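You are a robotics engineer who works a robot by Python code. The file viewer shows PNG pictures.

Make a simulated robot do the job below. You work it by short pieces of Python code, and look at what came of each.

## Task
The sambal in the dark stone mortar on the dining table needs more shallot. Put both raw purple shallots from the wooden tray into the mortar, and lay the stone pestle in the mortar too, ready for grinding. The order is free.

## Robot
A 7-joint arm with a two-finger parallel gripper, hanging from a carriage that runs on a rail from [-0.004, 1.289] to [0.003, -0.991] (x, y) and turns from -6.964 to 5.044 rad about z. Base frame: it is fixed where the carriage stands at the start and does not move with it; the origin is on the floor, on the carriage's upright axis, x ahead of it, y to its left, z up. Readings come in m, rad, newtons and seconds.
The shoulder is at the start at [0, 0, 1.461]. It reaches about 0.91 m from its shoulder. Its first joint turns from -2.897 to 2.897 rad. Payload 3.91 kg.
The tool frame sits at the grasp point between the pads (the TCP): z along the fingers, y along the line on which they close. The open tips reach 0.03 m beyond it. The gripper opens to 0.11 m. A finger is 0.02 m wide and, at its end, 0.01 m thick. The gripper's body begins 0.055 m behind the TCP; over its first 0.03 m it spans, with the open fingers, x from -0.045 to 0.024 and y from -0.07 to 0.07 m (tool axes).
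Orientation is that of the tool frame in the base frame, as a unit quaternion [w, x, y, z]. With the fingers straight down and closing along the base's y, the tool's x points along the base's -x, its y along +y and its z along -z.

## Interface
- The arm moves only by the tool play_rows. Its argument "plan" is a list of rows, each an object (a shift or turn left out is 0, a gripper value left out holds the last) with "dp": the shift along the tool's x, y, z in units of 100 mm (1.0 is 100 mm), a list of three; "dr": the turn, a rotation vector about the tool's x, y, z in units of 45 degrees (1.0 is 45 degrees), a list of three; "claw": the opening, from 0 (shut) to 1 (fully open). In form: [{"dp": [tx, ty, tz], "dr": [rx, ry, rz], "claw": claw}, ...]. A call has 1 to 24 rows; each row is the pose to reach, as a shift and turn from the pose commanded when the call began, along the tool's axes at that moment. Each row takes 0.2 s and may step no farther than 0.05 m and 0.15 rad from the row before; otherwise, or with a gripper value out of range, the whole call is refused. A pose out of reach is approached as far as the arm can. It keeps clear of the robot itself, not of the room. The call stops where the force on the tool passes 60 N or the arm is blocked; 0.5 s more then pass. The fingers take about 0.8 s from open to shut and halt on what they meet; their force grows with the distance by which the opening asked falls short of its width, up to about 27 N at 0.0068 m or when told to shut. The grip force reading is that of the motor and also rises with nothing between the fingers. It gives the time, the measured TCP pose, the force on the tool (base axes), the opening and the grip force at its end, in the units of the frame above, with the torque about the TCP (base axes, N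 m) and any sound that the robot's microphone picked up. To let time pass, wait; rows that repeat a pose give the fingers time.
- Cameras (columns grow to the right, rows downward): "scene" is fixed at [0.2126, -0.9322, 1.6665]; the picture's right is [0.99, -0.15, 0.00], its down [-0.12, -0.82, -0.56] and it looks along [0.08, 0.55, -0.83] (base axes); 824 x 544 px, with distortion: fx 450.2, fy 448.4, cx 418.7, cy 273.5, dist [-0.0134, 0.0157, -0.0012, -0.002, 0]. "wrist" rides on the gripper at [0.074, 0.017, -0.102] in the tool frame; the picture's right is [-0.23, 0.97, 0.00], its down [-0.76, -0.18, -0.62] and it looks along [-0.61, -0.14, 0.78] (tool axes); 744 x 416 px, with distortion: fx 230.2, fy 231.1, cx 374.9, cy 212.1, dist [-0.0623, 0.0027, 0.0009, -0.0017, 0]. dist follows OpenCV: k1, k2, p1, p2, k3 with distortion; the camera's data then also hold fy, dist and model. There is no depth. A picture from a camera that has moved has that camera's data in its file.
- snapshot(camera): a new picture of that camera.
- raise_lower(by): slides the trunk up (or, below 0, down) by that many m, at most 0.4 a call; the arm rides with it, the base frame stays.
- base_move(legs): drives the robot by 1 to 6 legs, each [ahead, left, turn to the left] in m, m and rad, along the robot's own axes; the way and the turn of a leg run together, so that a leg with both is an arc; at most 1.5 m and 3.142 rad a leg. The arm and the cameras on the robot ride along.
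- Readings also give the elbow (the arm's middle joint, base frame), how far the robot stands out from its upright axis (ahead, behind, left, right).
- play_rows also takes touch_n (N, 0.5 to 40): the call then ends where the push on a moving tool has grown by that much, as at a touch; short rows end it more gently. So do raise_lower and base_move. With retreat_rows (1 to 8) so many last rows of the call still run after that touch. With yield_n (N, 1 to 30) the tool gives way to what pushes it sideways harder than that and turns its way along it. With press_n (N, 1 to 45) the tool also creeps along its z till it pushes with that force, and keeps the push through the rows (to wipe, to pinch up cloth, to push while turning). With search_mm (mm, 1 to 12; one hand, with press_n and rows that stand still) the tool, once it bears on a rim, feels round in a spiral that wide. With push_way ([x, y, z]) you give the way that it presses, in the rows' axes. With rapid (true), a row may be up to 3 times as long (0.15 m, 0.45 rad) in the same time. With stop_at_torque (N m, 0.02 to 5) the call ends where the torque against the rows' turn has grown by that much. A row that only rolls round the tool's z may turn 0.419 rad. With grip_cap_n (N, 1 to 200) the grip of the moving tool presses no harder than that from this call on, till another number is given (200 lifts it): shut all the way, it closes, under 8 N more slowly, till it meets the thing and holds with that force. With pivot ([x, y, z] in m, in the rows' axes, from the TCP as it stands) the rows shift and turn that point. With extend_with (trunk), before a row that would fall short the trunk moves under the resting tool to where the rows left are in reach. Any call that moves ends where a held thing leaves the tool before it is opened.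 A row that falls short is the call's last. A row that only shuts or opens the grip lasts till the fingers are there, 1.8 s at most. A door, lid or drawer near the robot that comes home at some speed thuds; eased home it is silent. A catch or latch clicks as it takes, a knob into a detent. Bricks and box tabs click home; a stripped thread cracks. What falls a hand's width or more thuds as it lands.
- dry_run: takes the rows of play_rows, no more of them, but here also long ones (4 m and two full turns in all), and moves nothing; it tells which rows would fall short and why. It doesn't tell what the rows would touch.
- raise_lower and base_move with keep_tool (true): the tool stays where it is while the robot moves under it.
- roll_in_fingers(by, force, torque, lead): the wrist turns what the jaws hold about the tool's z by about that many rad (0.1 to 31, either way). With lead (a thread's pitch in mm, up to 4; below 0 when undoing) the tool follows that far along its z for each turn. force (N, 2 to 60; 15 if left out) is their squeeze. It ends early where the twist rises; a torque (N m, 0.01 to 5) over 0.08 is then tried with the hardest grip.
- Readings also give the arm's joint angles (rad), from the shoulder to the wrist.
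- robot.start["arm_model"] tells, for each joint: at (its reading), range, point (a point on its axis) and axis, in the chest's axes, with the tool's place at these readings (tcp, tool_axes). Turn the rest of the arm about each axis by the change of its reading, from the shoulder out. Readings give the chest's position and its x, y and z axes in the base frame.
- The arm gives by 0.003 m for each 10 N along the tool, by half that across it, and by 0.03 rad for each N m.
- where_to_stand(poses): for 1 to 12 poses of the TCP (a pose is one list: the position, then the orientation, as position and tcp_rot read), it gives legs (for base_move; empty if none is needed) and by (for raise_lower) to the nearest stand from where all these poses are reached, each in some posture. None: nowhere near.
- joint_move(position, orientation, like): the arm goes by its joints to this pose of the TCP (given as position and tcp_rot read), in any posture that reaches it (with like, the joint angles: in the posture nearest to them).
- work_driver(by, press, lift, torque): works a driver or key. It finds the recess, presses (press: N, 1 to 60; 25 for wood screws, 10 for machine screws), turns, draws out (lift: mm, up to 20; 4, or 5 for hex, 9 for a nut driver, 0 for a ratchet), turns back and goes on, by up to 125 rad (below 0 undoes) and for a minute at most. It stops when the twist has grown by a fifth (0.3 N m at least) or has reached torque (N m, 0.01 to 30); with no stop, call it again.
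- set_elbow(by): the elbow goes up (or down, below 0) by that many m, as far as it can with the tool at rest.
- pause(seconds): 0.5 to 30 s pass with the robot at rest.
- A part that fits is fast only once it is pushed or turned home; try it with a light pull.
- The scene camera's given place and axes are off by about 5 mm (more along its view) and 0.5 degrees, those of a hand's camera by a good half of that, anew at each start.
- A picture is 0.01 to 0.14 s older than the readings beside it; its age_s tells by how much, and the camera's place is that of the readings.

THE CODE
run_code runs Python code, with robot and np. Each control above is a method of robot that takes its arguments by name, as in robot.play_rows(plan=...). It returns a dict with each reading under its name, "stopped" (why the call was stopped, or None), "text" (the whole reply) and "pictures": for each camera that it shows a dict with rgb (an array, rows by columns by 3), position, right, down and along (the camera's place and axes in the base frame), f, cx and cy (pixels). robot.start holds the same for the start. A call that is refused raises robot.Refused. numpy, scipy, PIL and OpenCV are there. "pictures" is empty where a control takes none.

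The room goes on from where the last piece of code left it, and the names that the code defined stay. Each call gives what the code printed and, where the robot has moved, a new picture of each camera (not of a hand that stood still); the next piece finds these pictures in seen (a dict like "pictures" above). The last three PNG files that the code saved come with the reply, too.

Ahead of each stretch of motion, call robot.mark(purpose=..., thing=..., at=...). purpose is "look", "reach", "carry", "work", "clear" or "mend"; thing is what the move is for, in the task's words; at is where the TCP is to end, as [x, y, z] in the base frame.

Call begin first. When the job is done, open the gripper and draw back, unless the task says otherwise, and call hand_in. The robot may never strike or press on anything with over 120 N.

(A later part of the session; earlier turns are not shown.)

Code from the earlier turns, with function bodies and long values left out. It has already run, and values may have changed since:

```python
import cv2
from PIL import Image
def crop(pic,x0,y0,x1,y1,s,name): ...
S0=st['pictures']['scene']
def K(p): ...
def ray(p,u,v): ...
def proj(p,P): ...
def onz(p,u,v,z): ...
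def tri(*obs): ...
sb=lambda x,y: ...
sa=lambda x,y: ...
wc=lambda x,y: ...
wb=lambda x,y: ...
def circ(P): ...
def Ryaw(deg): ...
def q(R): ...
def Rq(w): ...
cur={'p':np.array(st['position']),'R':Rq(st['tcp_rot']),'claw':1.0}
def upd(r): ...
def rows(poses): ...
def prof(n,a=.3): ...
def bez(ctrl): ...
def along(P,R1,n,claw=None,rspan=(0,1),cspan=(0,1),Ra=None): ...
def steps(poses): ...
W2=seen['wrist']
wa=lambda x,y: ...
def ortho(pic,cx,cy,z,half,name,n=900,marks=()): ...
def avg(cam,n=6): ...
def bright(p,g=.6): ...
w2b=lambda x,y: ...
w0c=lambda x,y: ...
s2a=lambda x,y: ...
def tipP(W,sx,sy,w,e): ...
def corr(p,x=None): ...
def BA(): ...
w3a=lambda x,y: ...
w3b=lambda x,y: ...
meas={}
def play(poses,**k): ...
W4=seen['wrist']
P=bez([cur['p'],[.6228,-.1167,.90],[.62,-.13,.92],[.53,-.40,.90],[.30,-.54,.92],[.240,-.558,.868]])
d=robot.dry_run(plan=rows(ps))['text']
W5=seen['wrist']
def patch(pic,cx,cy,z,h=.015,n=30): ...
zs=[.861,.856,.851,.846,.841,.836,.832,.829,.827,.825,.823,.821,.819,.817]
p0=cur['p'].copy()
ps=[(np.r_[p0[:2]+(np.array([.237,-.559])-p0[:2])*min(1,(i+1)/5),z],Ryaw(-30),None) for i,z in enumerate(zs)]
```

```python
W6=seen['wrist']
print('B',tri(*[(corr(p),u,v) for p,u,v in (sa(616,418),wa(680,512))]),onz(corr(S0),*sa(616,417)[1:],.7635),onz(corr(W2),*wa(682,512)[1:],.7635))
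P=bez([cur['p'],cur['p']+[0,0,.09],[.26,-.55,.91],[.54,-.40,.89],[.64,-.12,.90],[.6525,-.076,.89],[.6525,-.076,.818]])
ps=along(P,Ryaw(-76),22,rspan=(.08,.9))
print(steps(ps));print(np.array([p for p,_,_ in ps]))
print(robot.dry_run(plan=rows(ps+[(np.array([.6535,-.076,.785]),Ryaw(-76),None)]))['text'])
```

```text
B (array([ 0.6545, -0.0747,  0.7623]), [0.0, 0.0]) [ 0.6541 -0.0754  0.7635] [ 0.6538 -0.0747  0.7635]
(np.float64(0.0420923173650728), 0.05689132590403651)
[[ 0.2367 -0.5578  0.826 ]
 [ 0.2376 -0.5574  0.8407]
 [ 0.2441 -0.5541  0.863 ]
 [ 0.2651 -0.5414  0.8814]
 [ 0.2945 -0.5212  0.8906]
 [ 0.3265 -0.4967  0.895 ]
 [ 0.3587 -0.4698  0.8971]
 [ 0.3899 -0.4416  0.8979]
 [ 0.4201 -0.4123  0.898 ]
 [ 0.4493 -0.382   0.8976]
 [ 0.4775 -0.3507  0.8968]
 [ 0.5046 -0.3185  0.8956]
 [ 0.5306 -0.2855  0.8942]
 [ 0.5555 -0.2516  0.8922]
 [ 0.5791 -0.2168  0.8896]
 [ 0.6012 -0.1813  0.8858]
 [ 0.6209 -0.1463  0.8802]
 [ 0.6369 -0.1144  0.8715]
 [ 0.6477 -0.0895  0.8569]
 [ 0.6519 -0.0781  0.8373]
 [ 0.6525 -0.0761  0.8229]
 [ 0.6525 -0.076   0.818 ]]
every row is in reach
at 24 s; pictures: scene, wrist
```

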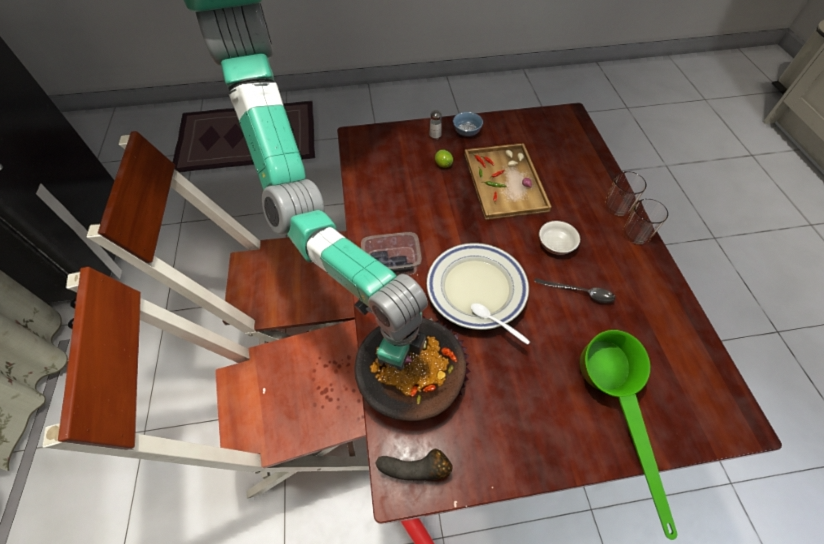

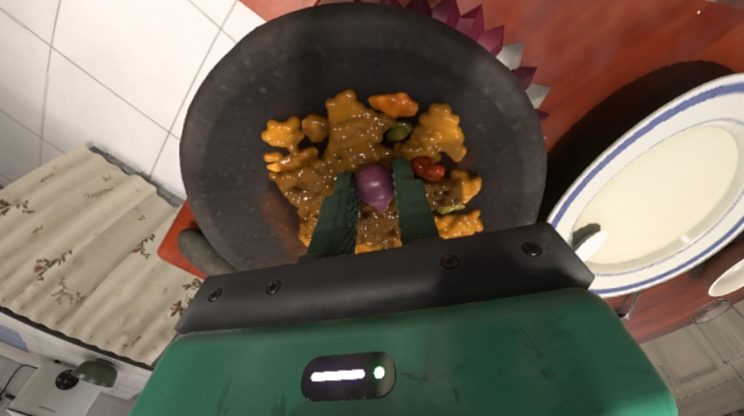

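```python
robot.mark(purpose='clear',thing='first purple shallot',at=cur['p'].tolist())
r=play([(cur['p'],cur['R'],.32)])
robot.mark(purpose='reach',thing='second purple shallot',at=[.6535,-.076,.786])
r=play(ps)
```

```text
stopped None
clock: 25.1
position: [0.236, -0.5582, 0.8215]
tcp_rot: [-0.002, 0.259, 0.966, -0.001]
ft_force: [-0.6, 0.4, 2.5]
mean force: [-0.49, -0.55, 1.67]
wrist_torque: [0.03, -0.04, -0.01]
gripper_width: 0.0348
finger_force: 0.0
joint angles: [1.428, 0.773, -0.489, 1.126, 0.34, -1.824, -0.454]
elbow: [0.0567, -0.268, 0.9742]
trunk travel left (down, up): [-0.129, 0.451]
stopped None
clock: 30.1
position: [0.6538, -0.0745, 0.819]
tcp_rot: [0.002, 0.614, 0.789, 0.0]
ft_force: [-0.9, -0.2, 0.2]
wrist_torque: [0.03, -0.02, -0.01]
gripper_width: 0.035
finger_force: 0.0
joint angles: [0.274, 0.977, -0.459, 0.719, 0.375, -1.637, 1.344]
elbow: [0.3071, -0.0684, 1.0358]
trunk travel left (down, up): [-0.129, 0.451]
at 30 s; pictures: scene, wrist
```

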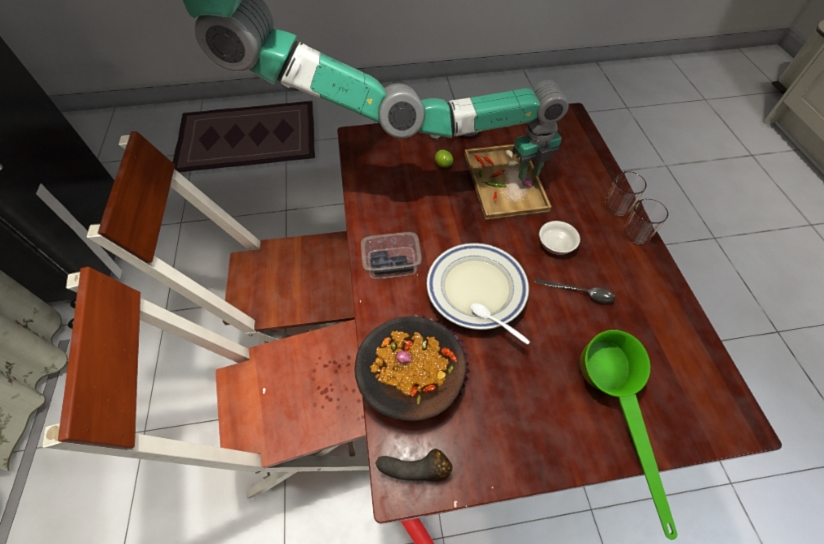

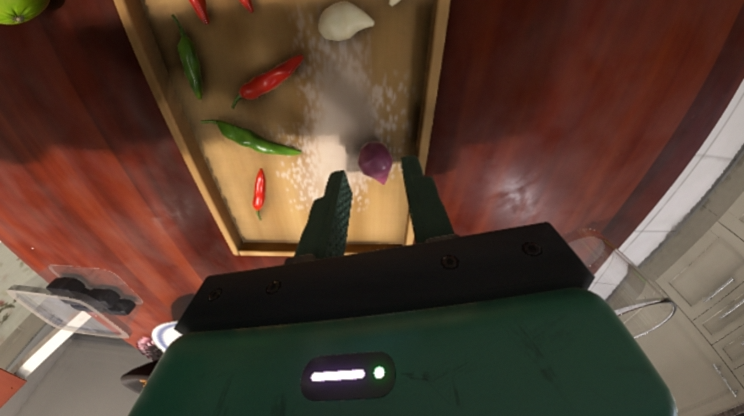

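```python
W7=seen['wrist'];S7=seen['scene'];W7['tp']=meas['p'];W7['tR']=meas['R']
crop(bright(W7,.8),180,0,480,260,4.5,'a.png')
def fing(p,R,w,t=.01):
    return [[np.array(p)+R.apply([a,s*(w/2+b),0]) for a,b in((-.01,0),(.01,0),(.01,t),(-.01,t))] for s in(-1,1)]
ortho(corr(bright(W7,.8)),.655,-.075,.765,.05,'b.png',marks=fing([.653,-.075,0],Ryaw(-76),.035))
```

```text
at 30 s; pictures: a.png, b.png
```

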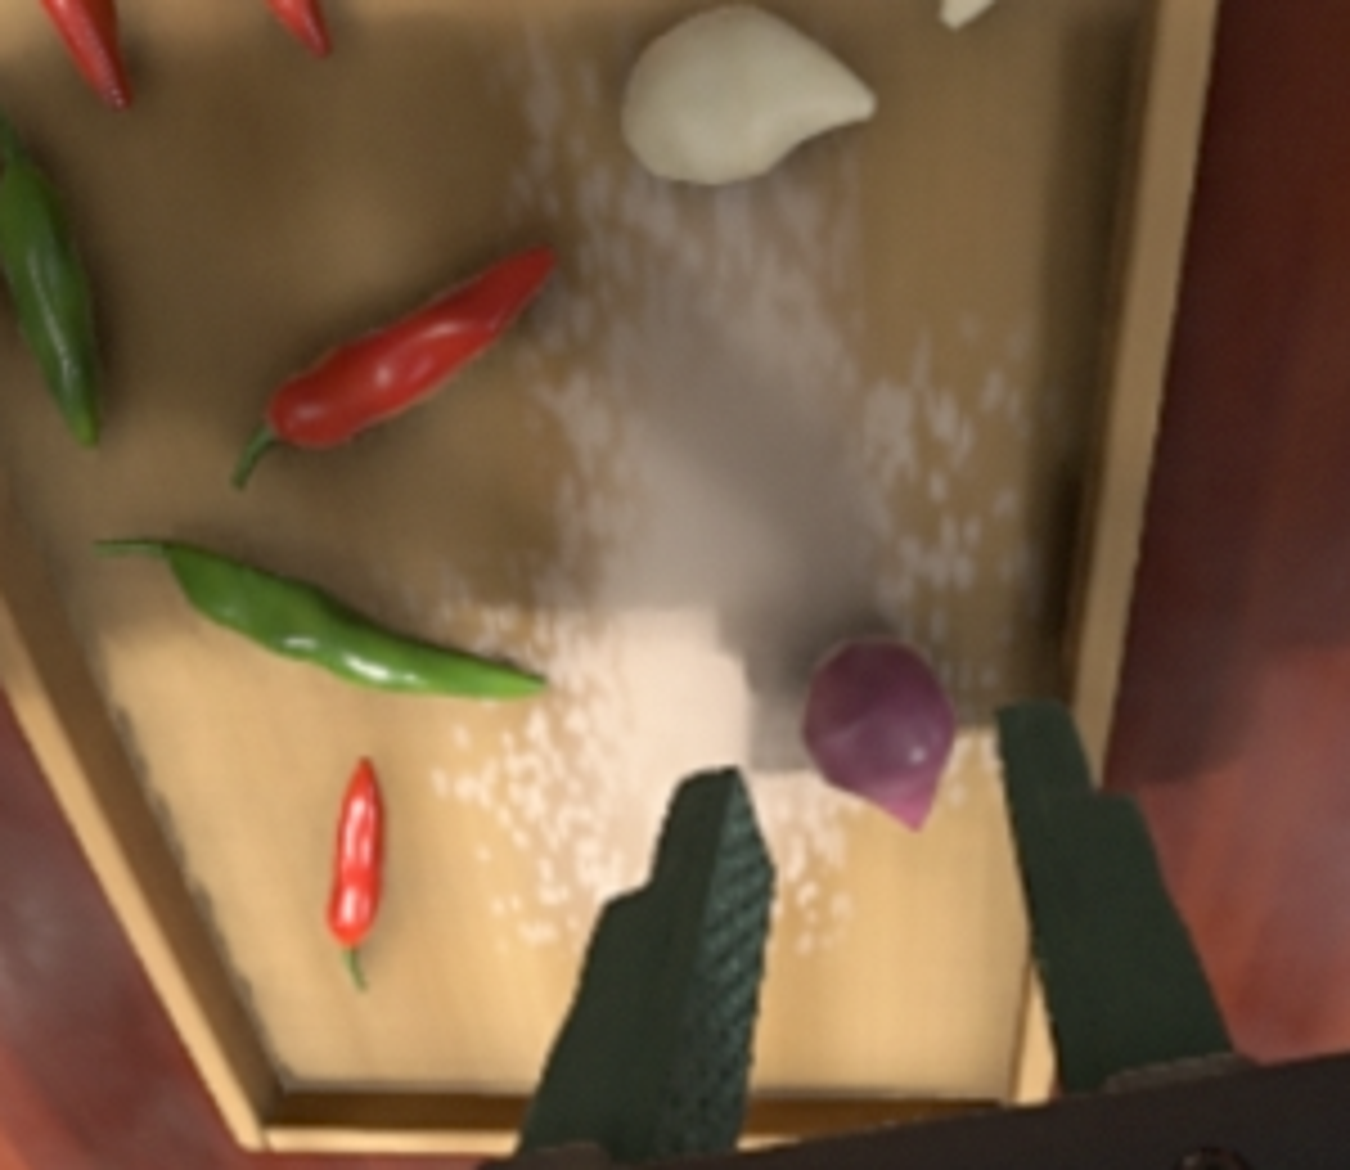

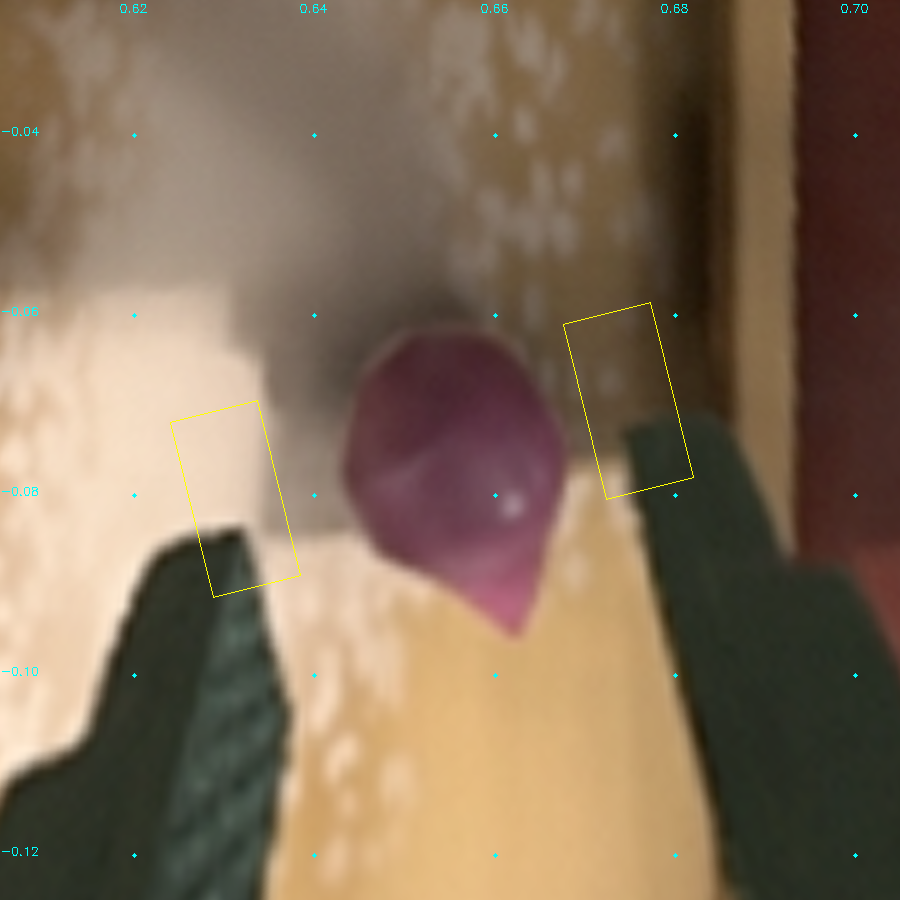

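```python
cur['p']=meas['p'].copy();cur['R']=meas['R']
ps=along(bez([cur['p'],[.6547,-.0754,.81],[.6547,-.0754,.7865]]),Ryaw(-76),6)
r=play(ps,touch_n=4)
if r['stopped'] is None:
    r=play([(cur['p'],cur['R'],0.)],grip_cap_n=10)
```

```text
stopped None
clock: 32.0
position: [0.6509, -0.0759, 0.7875]
tcp_rot: [0.001, 0.618, 0.786, -0.001]
ft_force: [-0.5, -0.3, -0.6]
wrist_torque: [0.01, -0.01, 0.01]
gripper_width: 0.035
finger_force: 0.1
joint angles: [0.251, 0.984, -0.452, 0.602, 0.372, -1.536, 1.33]
elbow: [0.3084, -0.0623, 1.0389]
trunk travel left (down, up): [-0.129, 0.451]
stopped None
clock: 33.5
position: [0.651, -0.0758, 0.7874]
tcp_rot: [0.001, 0.618, 0.786, -0.001]
ft_force: [0.3, 0.3, 0.2]
mean force: [-0.14, 0.06, -0.18]
wrist_torque: [0.02, -0.03, -0.02]
gripper_width: 0.0245
finger_force: 8.0
joint angles: [0.251, 0.984, -0.452, 0.6, 0.372, -1.536, 1.33]
elbow: [0.3084, -0.0623, 1.0389]
trunk travel left (down, up): [-0.129, 0.451]
at 34 s; pictures: scene, wrist
```

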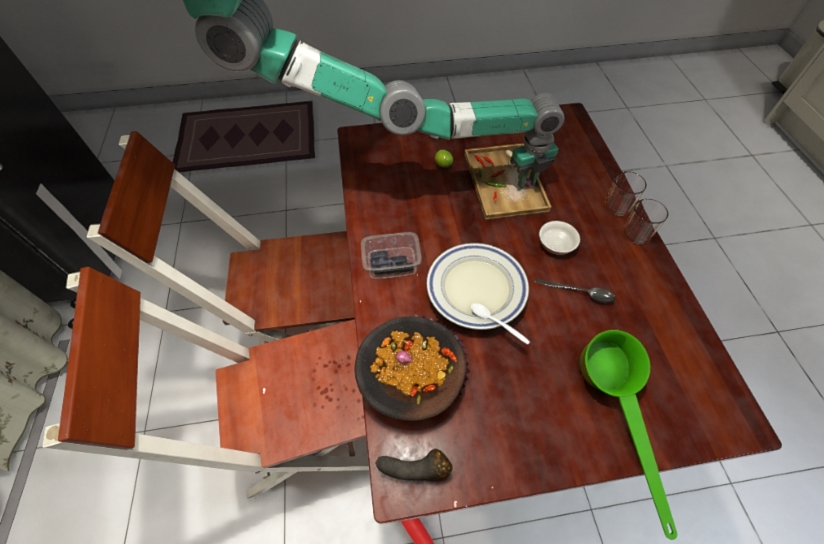

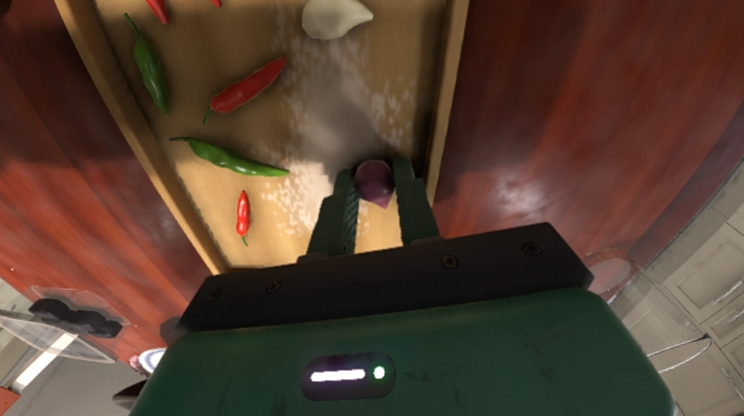

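```python
print('A now',onz(corr(S7),403.3,356.5,.797))
cur['p']=meas['p'].copy()+[.001,0,-.001];cur['R']=Ryaw(-76)
P=bez([cur['p'],cur['p']+[-.003,0,.11],[.645,-.09,.92],[.54,-.40,.90],[.33,-.53,.925],[.275,-.555,.90],[.275,-.555,.852]])
ps=along(P,Ryaw(-5),21,rspan=(.09,.92))
print(steps(ps))
d=robot.dry_run(plan=rows(ps))['text'];print(d)
if d.startswith('every'):
    robot.mark(purpose='carry',thing='second purple shallot',at=[.275,-.555,.825])
    r=play(ps)
```

```text
A now [ 0.2392 -0.5555  0.797 ]
(np.float64(0.04299055403094845), 0.09091754226667119)
every row is in reach
stopped None
clock: 38.4
position: [0.2765, -0.5542, 0.8504]
tcp_rot: [0.0, 0.046, 0.999, 0.0]
ft_force: [-0.8, -0.1, 0.3]
wrist_torque: [-0.02, -0.04, 0.0]
gripper_width: 0.0245
finger_force: 7.5
joint angles: [1.47, 0.897, -0.731, 1.094, 0.565, -1.803, -0.723]
elbow: [0.0555, -0.2907, 1.0054]
trunk travel left (down, up): [-0.129, 0.451]
at 38 s; pictures: scene, wrist
```

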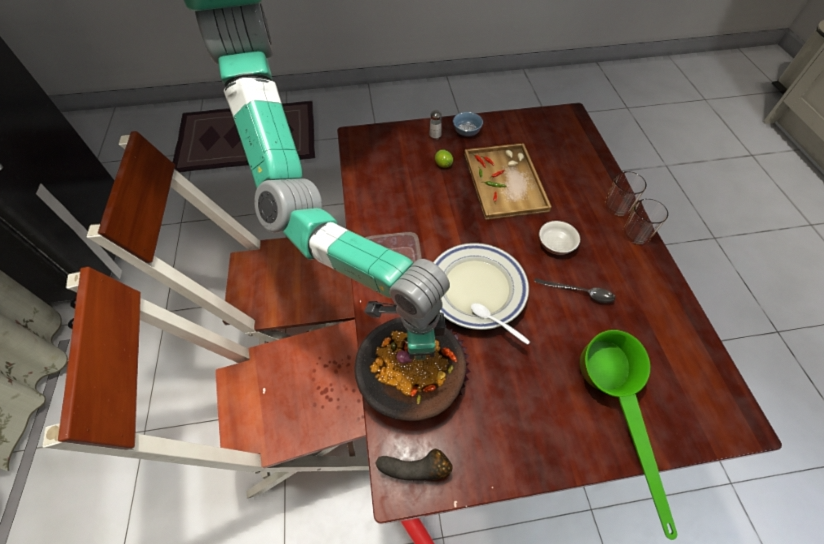

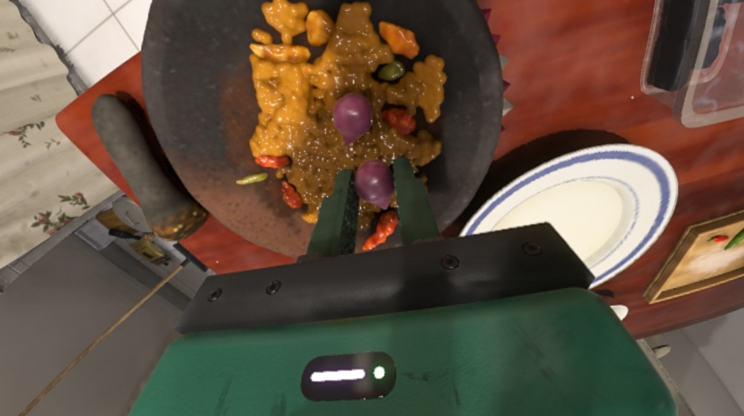

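```python
W8=seen['wrist'];S8=seen['scene'];W8['tp']=meas['p'];W8['tR']=meas['R']
zs=[.847,.842,.837,.833,.830,.828,.8265,.825]
ps=[(np.array([.275-.002*min(1,(i+1)/3),-.555,z]),Ryaw(-5),None) for i,z in enumerate(zs)]
r=play(ps,touch_n=2.5)
ortho(corr(bright(W8,.7)),.23,-.76,.765,.09,'a.png');ortho(corr(bright(S8,.7)),.23,-.76,.765,.09,'b.png')
```

```text
stopped stopped in row 8: the force on the tool changed by as much as was asked; the commanded pose now lies on the row's line, as far along as the tool got
clock: 43.9
position: [0.2724, -0.5541, 0.827]
tcp_rot: [0.0, 0.046, 0.999, 0.002]
ft_force: [0.2, -0.2, 0.8]
wrist_torque: [0.01, 0.02, 0.02]
gripper_width: 0.0245
finger_force: 8.2
joint angles: [1.466, 0.878, -0.731, 1.054, 0.552, -1.756, -0.742]
elbow: [0.0529, -0.2876, 1.0023]
trunk travel left (down, up): [-0.129, 0.451]
stopped in row 8: the force on the tool changed by as much as was asked; the commanded pose now lies on the row's line, as far along as the tool got
at 44 s; pictures: scene, wrist, a.png, b.png
```

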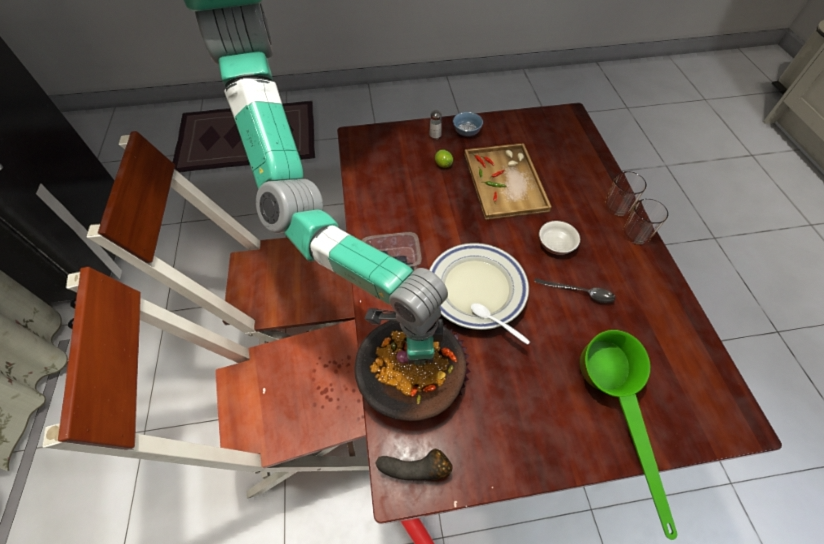

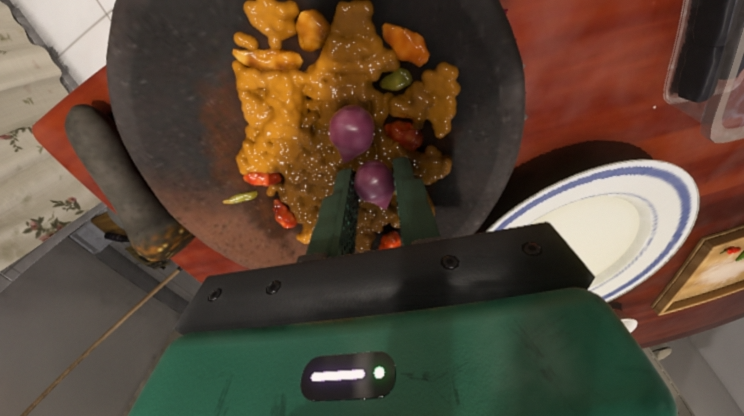

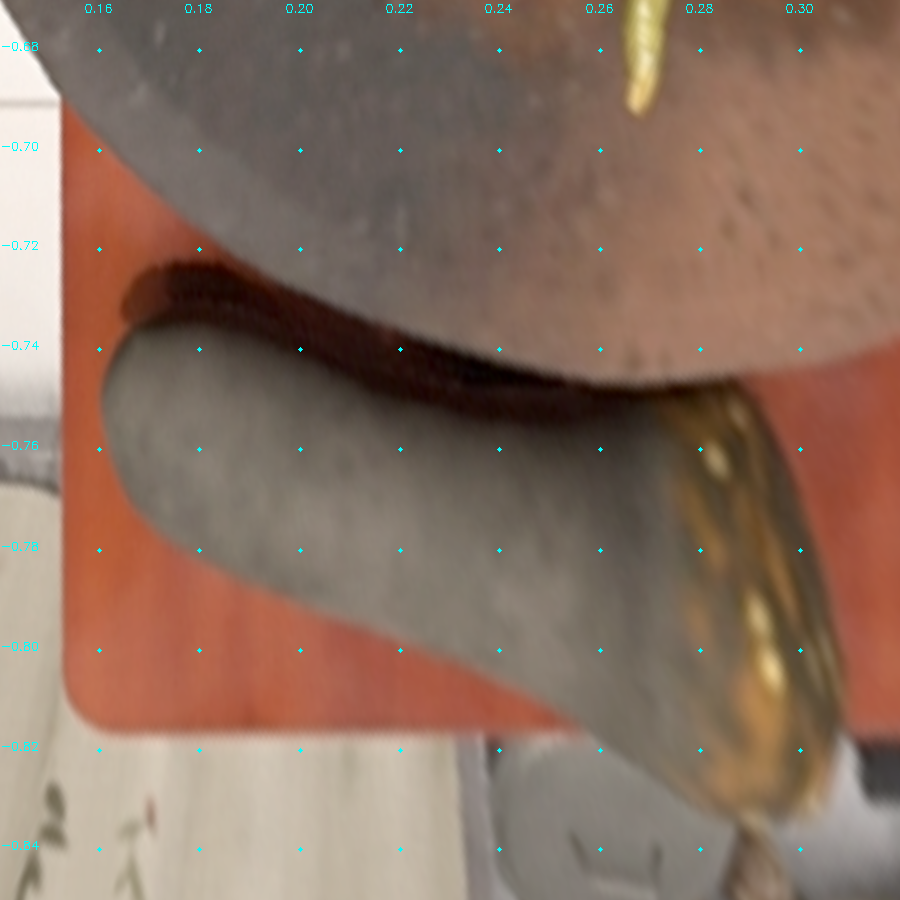

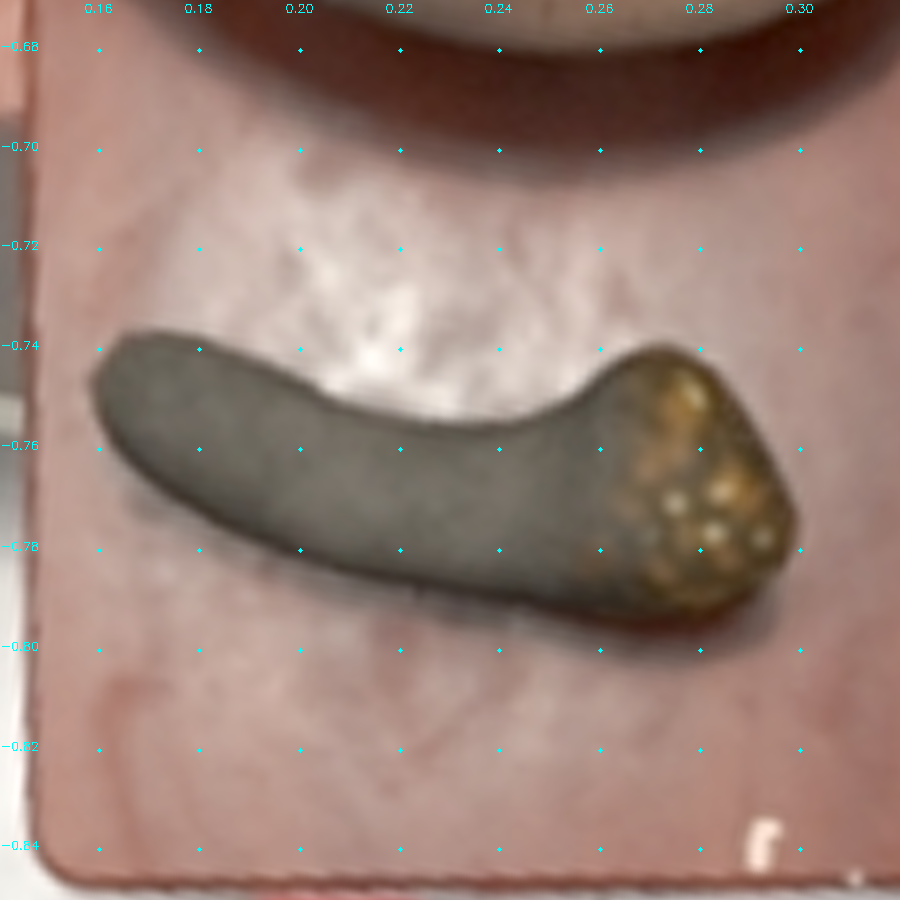

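```python
robot.mark(purpose='clear',thing='second purple shallot',at=[.272,-.554,.897])
r=play([(cur['p'],cur['R'],.32)])
r=upd(robot.raise_lower(by=.07));print(r['stopped'],r['position'])
W9=robot.snapshot(camera='wrist')['pictures']['wrist'];Image.fromarray(W9['rgb']).save('a.png')
robot.mark(purpose='reach',thing='stone pestle',at=[.236,-.772,.787])
r=upd(robot.base_move(legs=[[0,-.205,0]]));print(r['text'])
```

```text
stopped None
clock: 44.7
position: [0.2724, -0.554, 0.8271]
tcp_rot: [0.0, 0.046, 0.999, 0.002]
ft_force: [-0.7, 0.1, 0.3]
mean force: [0.04, -0.28, 0.57]
wrist_torque: [-0.02, 0.0, -0.01]
gripper_width: 0.0354
finger_force: 0.0
joint angles: [1.466, 0.878, -0.731, 1.054, 0.552, -1.756, -0.742]
elbow: [0.0529, -0.2876, 1.0023]
trunk travel left (down, up): [-0.129, 0.451]
None [0.2725, -0.5542, 0.896]
clock: 48.4
position: [0.274, -0.7587, 0.8972]
tcp_rot: [0.0, 0.047, 0.999, 0.002]
ft_force: [0.3, -0.2, 0.2]
wrist_torque: [-0.03, -0.04, -0.01]
gripper_width: 0.0354
finger_force: 0.1
joint angles: [1.464, 0.878, -0.731, 1.054, 0.552, -1.756, -0.742]
elbow: [0.058, -0.489, 1.0706]
trunk travel left (down, up): [-0.199, 0.381]
robot x, y, heading: [0.0034, -0.2034, -0.003]
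stands out: [0.328, 0.094, 0.094, 0.613]
chest position: [0.002, -0.2029, 1.2773]
chest axes: [[1.0, -0.001, 0.0], [0.001, 1.0, -0.0001], [0.0, 0.0001, 1.0]]
at 48 s; pictures: scene, wrist, a.png
```

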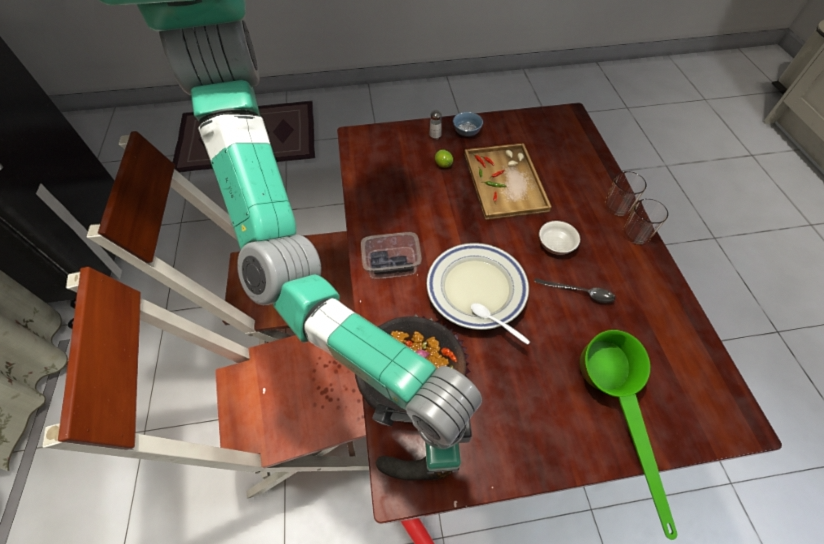

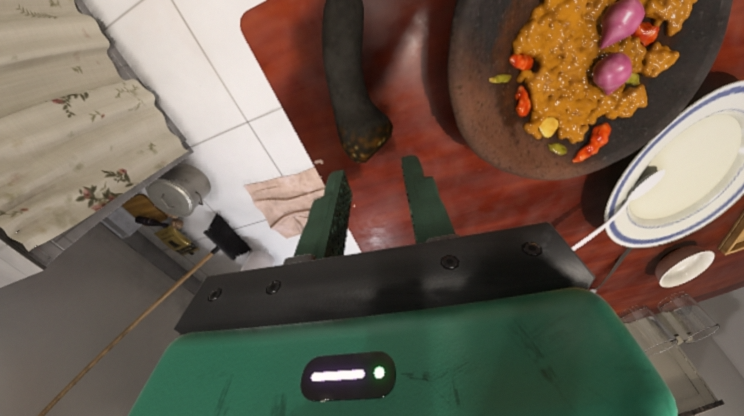

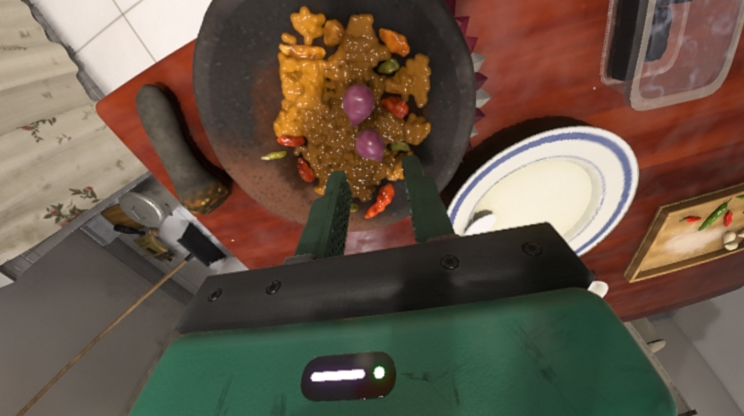

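```python
W10=seen['wrist']
G=np.array([.236,-.7715,.787])
ortho(corr(bright(W10,.6)),.23,-.76,.769,.09,'a.png',marks=fing(G,Ryaw(-5),.06))
print('A',tri((corr(W9),358.5,102),(corr(W10),624,17),(corr(W8),352.5,115)),'B',tri((corr(W9),370,143.5),(corr(W10),613,71.5)))
ps=along(bez([cur['p'],[.24,-.770,.875],[.236,-.7715,.85],G]),Ryaw(-5),9,claw=.58,cspan=(0,.45))
car=along(bez([G,G+[0,0,.10],G+[0,0,.115],[.25,-.66,.89],[.255,-.61,.89],[.255,-.61,.862]]),Ryaw(-5),13,Ra=Ryaw(-5))
print(steps(ps+car));print(np.array([p for p,_,_ in car]));print(robot.dry_run(plan=rows(ps+car+[(np.array([.255,-.61,.825]),Ryaw(-5),None)]))['text'])
```

```text
A (array([ 0.2385, -0.5573,  0.8014]), [0.0009, 0.0009, 0.0006]) B (array([ 0.2749, -0.5594,  0.8012]), [0.0003, 0.0003])
(np.float64(0.024568874073198944), 0.0011158553512603787)
[[ 0.236  -0.7715  0.7919]
 [ 0.236  -0.7714  0.8059]
 [ 0.2361 -0.7707  0.8265]
 [ 0.2365 -0.7671  0.8503]
 [ 0.238  -0.7557  0.8717]
 [ 0.2405 -0.7349  0.8841]
 [ 0.2434 -0.711   0.8888]
 [ 0.2463 -0.6866  0.8896]
 [ 0.2491 -0.6622  0.888 ]
 [ 0.2519 -0.6387  0.884 ]
 [ 0.254  -0.6195  0.8769]
 [ 0.2549 -0.6107  0.8668]
 [ 0.255  -0.61    0.862 ]]
every row is in reach
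at 52 s; pictures: scene, wrist, a.png
```

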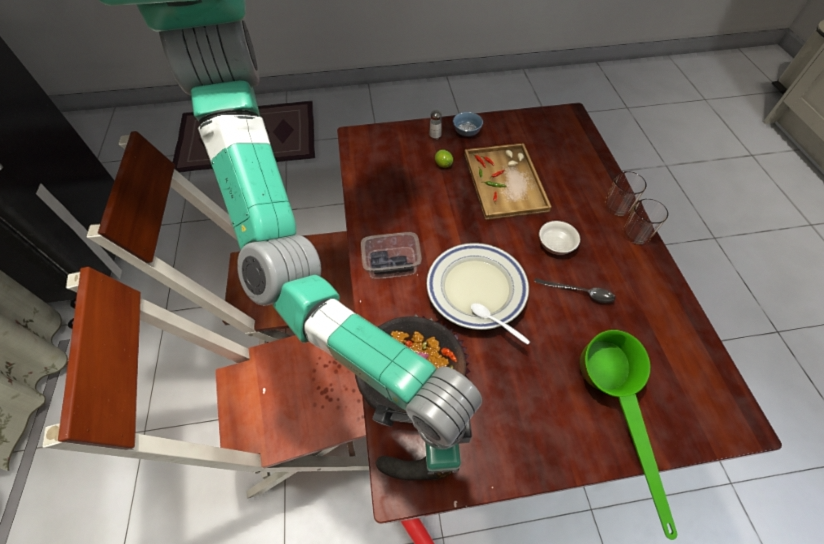

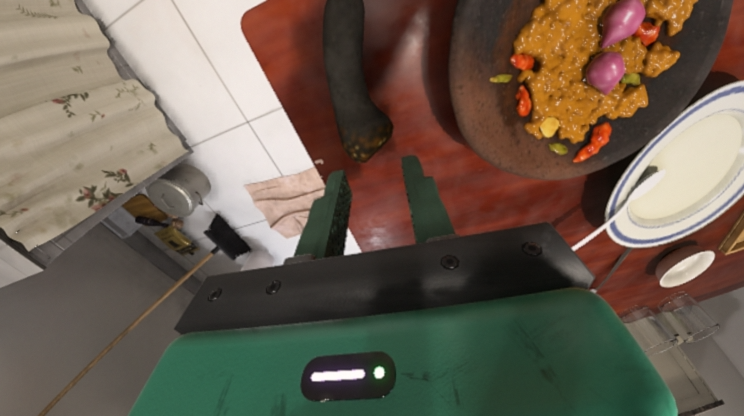

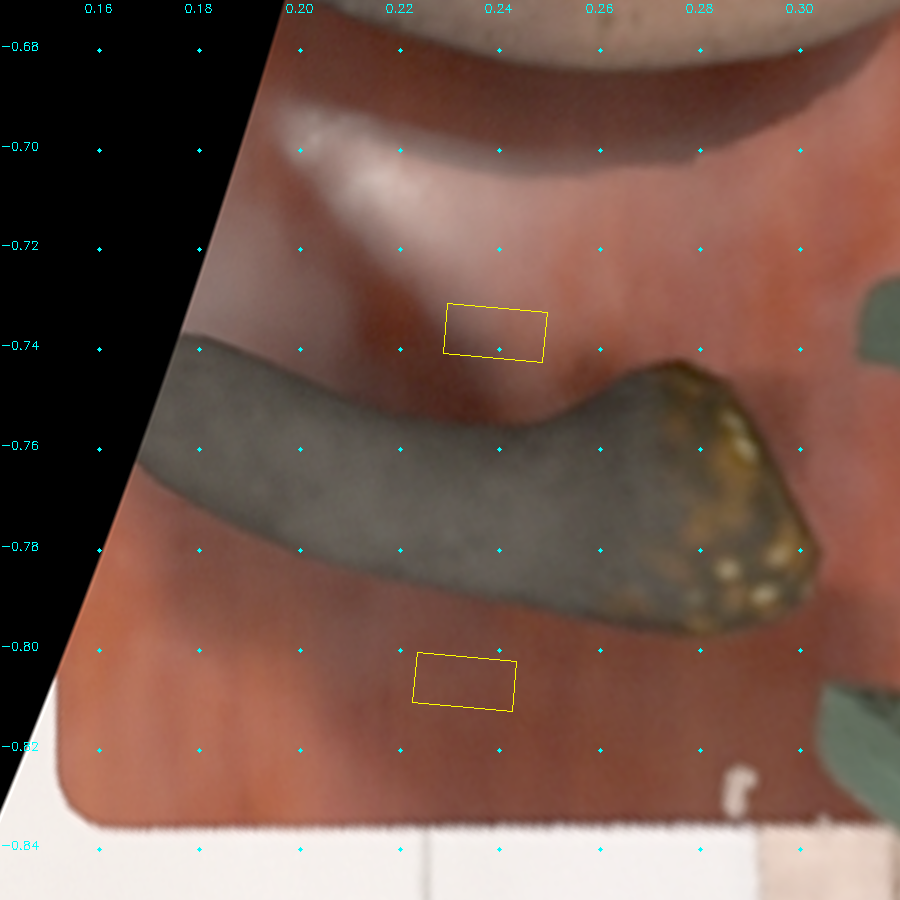

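```python
G=np.array([.2355,-.7722,.786])
ps=along(bez([cur['p'],[.24,-.771,.875],[.2355,-.7722,.85],G]),Ryaw(-8),8,claw=.58,cspan=(0,.4))
r=play(ps)
if r['stopped'] is None and np.linalg.norm(meas['p']-G)<.005 and np.linalg.norm(r['ft_force'])<4:
    r=play([(cur['p'],cur['R'],0.)],grip_cap_n=200)
```

```text
stopped None
clock: 53.5
position: [0.2362, -0.7719, 0.7851]
tcp_rot: [-0.001, 0.067, 0.998, 0.0]
ft_force: [-0.4, 0.2, 0.0]
wrist_torque: [0.03, -0.01, 0.0]
gripper_width: 0.0637
finger_force: 0.1
joint angles: [1.443, 0.836, -0.714, 0.756, 0.511, -1.47, -0.841]
elbow: [0.0587, -0.4803, 1.0598]
trunk travel left (down, up): [-0.199, 0.381]
stopped None
clock: 54.1
position: [0.236, -0.7716, 0.7849]
tcp_rot: [0.0, 0.068, 0.998, 0.001]
ft_force: [-0.2, 1.7, 2.0]
mean force: [0.37, 0.68, -0.01]
wrist_torque: [0.11, 0.0, -0.02]
gripper_width: 0.0364
finger_force: 27.1
joint angles: [1.443, 0.838, -0.714, 0.752, 0.511, -1.47, -0.843]
elbow: [0.0598, -0.4856, 1.0588]
trunk travel left (down, up): [-0.199, 0.381]
at 54 s; pictures: scene, wrist
```

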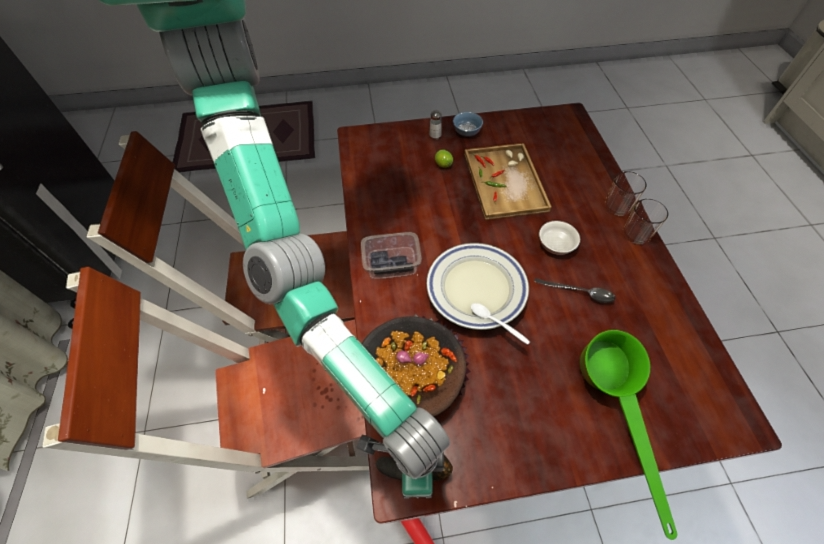

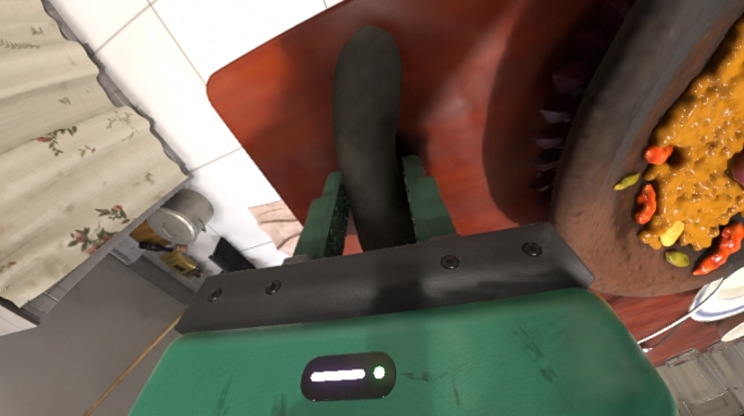

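```python
W11=seen['wrist'];S11=seen['scene']
print(onz(corr(S11),420.5,358,.80),onz(corr(S11),403,356.5,.80))
car=along(bez([cur['p'],cur['p']+[0,0,.11],cur['p']+[0,0,.125],[.25,-.66,.90],[.253,-.615,.895],[.253,-.615,.868]]),Ryaw(-10),13,rspan=(.2,1))
robot.mark(purpose='carry',thing='stone pestle',at=[.253,-.615,.836])
r=play(car)
```

```text
[ 0.2736 -0.5657  0.8   ] [ 0.2385 -0.5567  0.8   ]
stopped None
clock: 57.5
position: [0.2512, -0.6149, 0.8682]
tcp_rot: [0.001, 0.086, 0.996, 0.001]
ft_force: [0.5, -0.4, -4.0]
wrist_torque: [-0.03, 0.02, -0.01]
gripper_width: 0.0367
finger_force: 26.5
joint angles: [1.66, 0.463, -0.841, 1.681, 0.372, -1.974, -0.552]
elbow: [0.0126, -0.3857, 0.9702]
trunk travel left (down, up): [-0.199, 0.381]
at 58 s; pictures: scene, wrist
```

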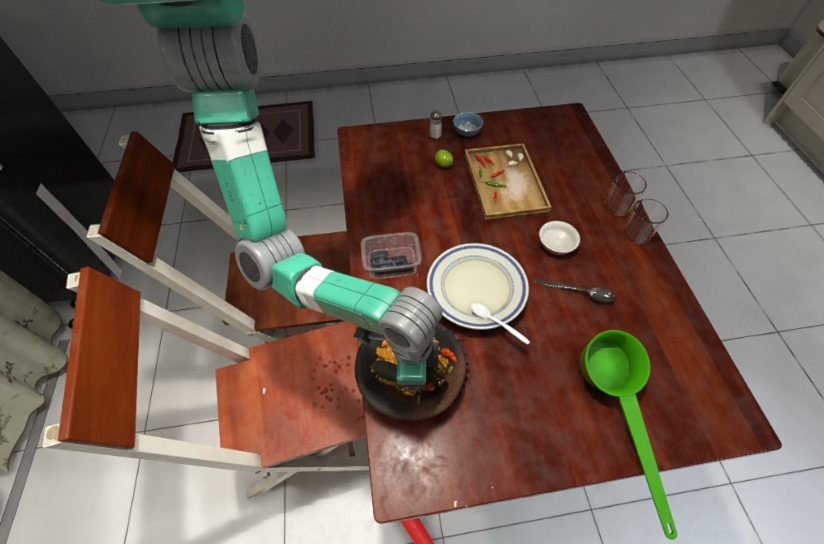

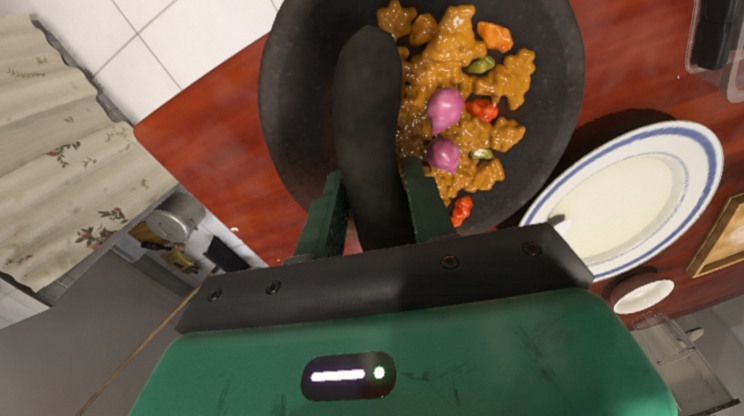

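```python
zs=[.863,.858,.853,.849,.846,.8435,.8415,.8395,.838,.8365,.835,.8335,.832,.8305,.829,.8275,.826,.8245,.823]
ps=[(np.array([.253,-.615+.002*min(1,(i+1)/4),z]),Ryaw(-10),None) for i,z in enumerate(zs)]
r=play(ps,touch_n=4)
```

```text
stopped stopped in row 16: the force on the tool changed by as much as was asked; the commanded pose now lies on the row's line, as far along as the tool got
clock: 64.4
position: [0.2527, -0.6125, 0.8315]
tcp_rot: [0.002, 0.086, 0.996, 0.001]
ft_force: [-0.2, -0.6, -1.9]
wrist_torque: [-0.03, 0.0, 0.02]
gripper_width: 0.0367
finger_force: 27.3
joint angles: [1.667, 0.419, -0.852, 1.621, 0.332, -1.888, -0.583]
elbow: [0.0136, -0.3736, 0.962]
trunk travel left (down, up): [-0.199, 0.381]
stopped in row 16: the force on the tool changed by as much as was asked; the commanded pose now lies on the row's line, as far along as the tool got
at 65 s; pictures: scene, wrist
```

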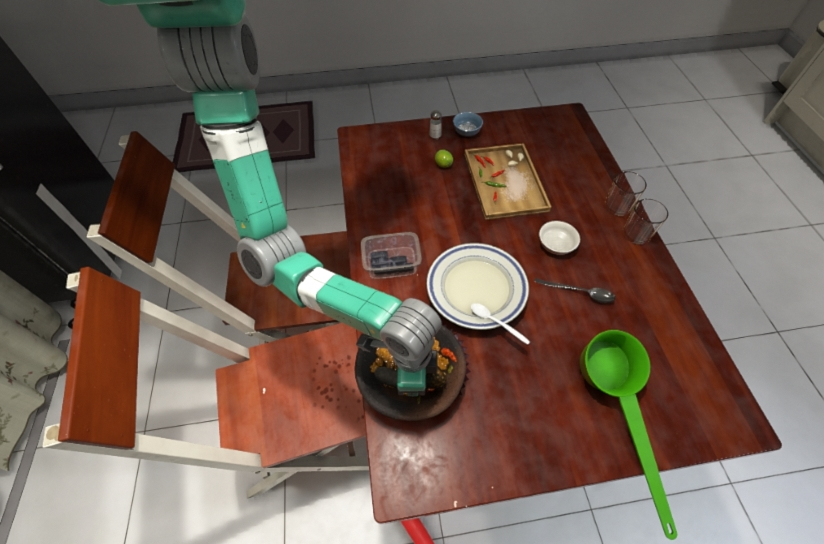

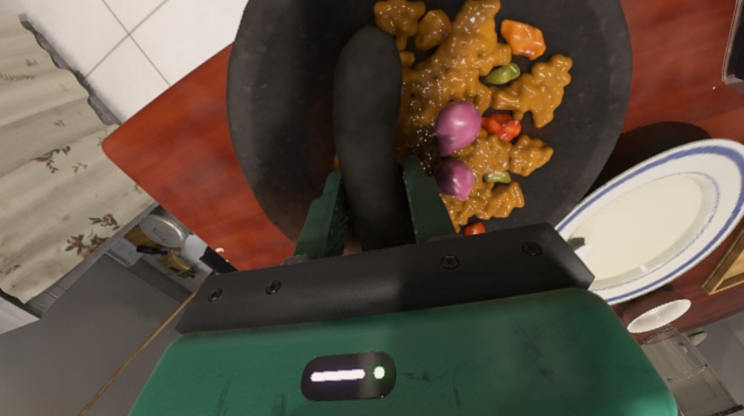

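```python
robot.mark(purpose='clear',thing='stone pestle',at=[.253,-.613,1.03])
r=play([(cur['p'],cur['R'],.36),(cur['p'],cur['R'],.40),(cur['p'],cur['R'],.45)])
```

```text
stopped None
clock: 65.7
position: [0.2527, -0.612, 0.832]
tcp_rot: [0.002, 0.084, 0.996, 0.0]
ft_force: [-0.2, 0.2, -0.1]
mean force: [-0.03, -0.13, -0.35]
wrist_torque: [-0.03, -0.01, 0.0]
gripper_width: 0.0494
finger_force: 0.0
joint angles: [1.665, 0.417, -0.852, 1.625, 0.33, -1.89, -0.581]
elbow: [0.0119, -0.374, 0.964]
trunk travel left (down, up): [-0.199, 0.381]
at 66 s; pictures: scene, wrist
```

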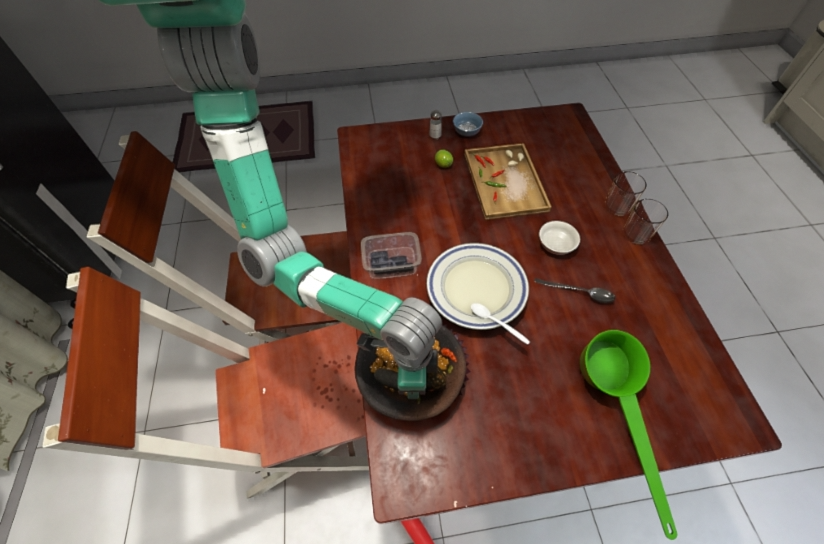

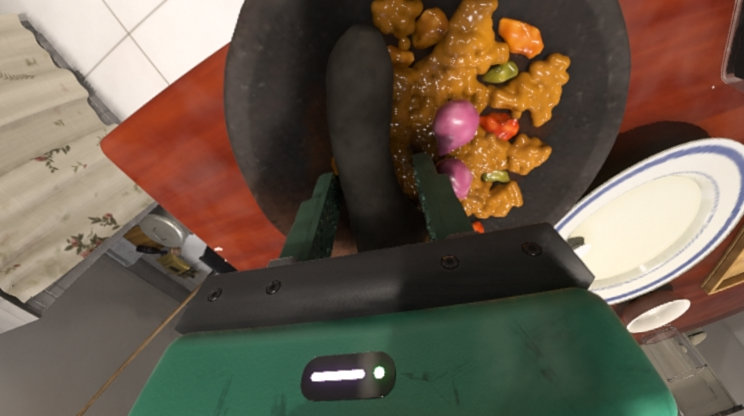

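```python
r=upd(robot.raise_lower(by=.2));print(r['text'])
Wf=robot.snapshot(camera='wrist')['pictures']['wrist'];Sf=robot.snapshot(camera='scene')['pictures']['scene']
crop(bright(Wf,.8),280,0,520,200,4,'a.png')
```

```text
clock: 72.0
position: [0.2523, -0.6128, 1.0309]
tcp_rot: [0.002, 0.086, 0.996, 0.001]
ft_force: [-0.4, 0.3, 0.1]
wrist_torque: [0.0, -0.01, 0.0]
gripper_width: 0.0494
finger_force: 0.1
joint angles: [1.665, 0.417, -0.852, 1.62, 0.33, -1.887, -0.583]
elbow: [0.0124, -0.3759, 1.1619]
trunk travel left (down, up): [-0.399, 0.181]
robot x, y, heading: [0.0014, -0.2035, -0.004]
stands out: [0.321, 0.094, 0.094, 0.468]
chest position: [0.0018, -0.2036, 1.4772]
chest axes: [[1.0, -0.001, 0.0], [0.001, 1.0, 0.0], [0.0, 0.0, 1.0]]
at 72 s; pictures: scene, wrist, a.png
```

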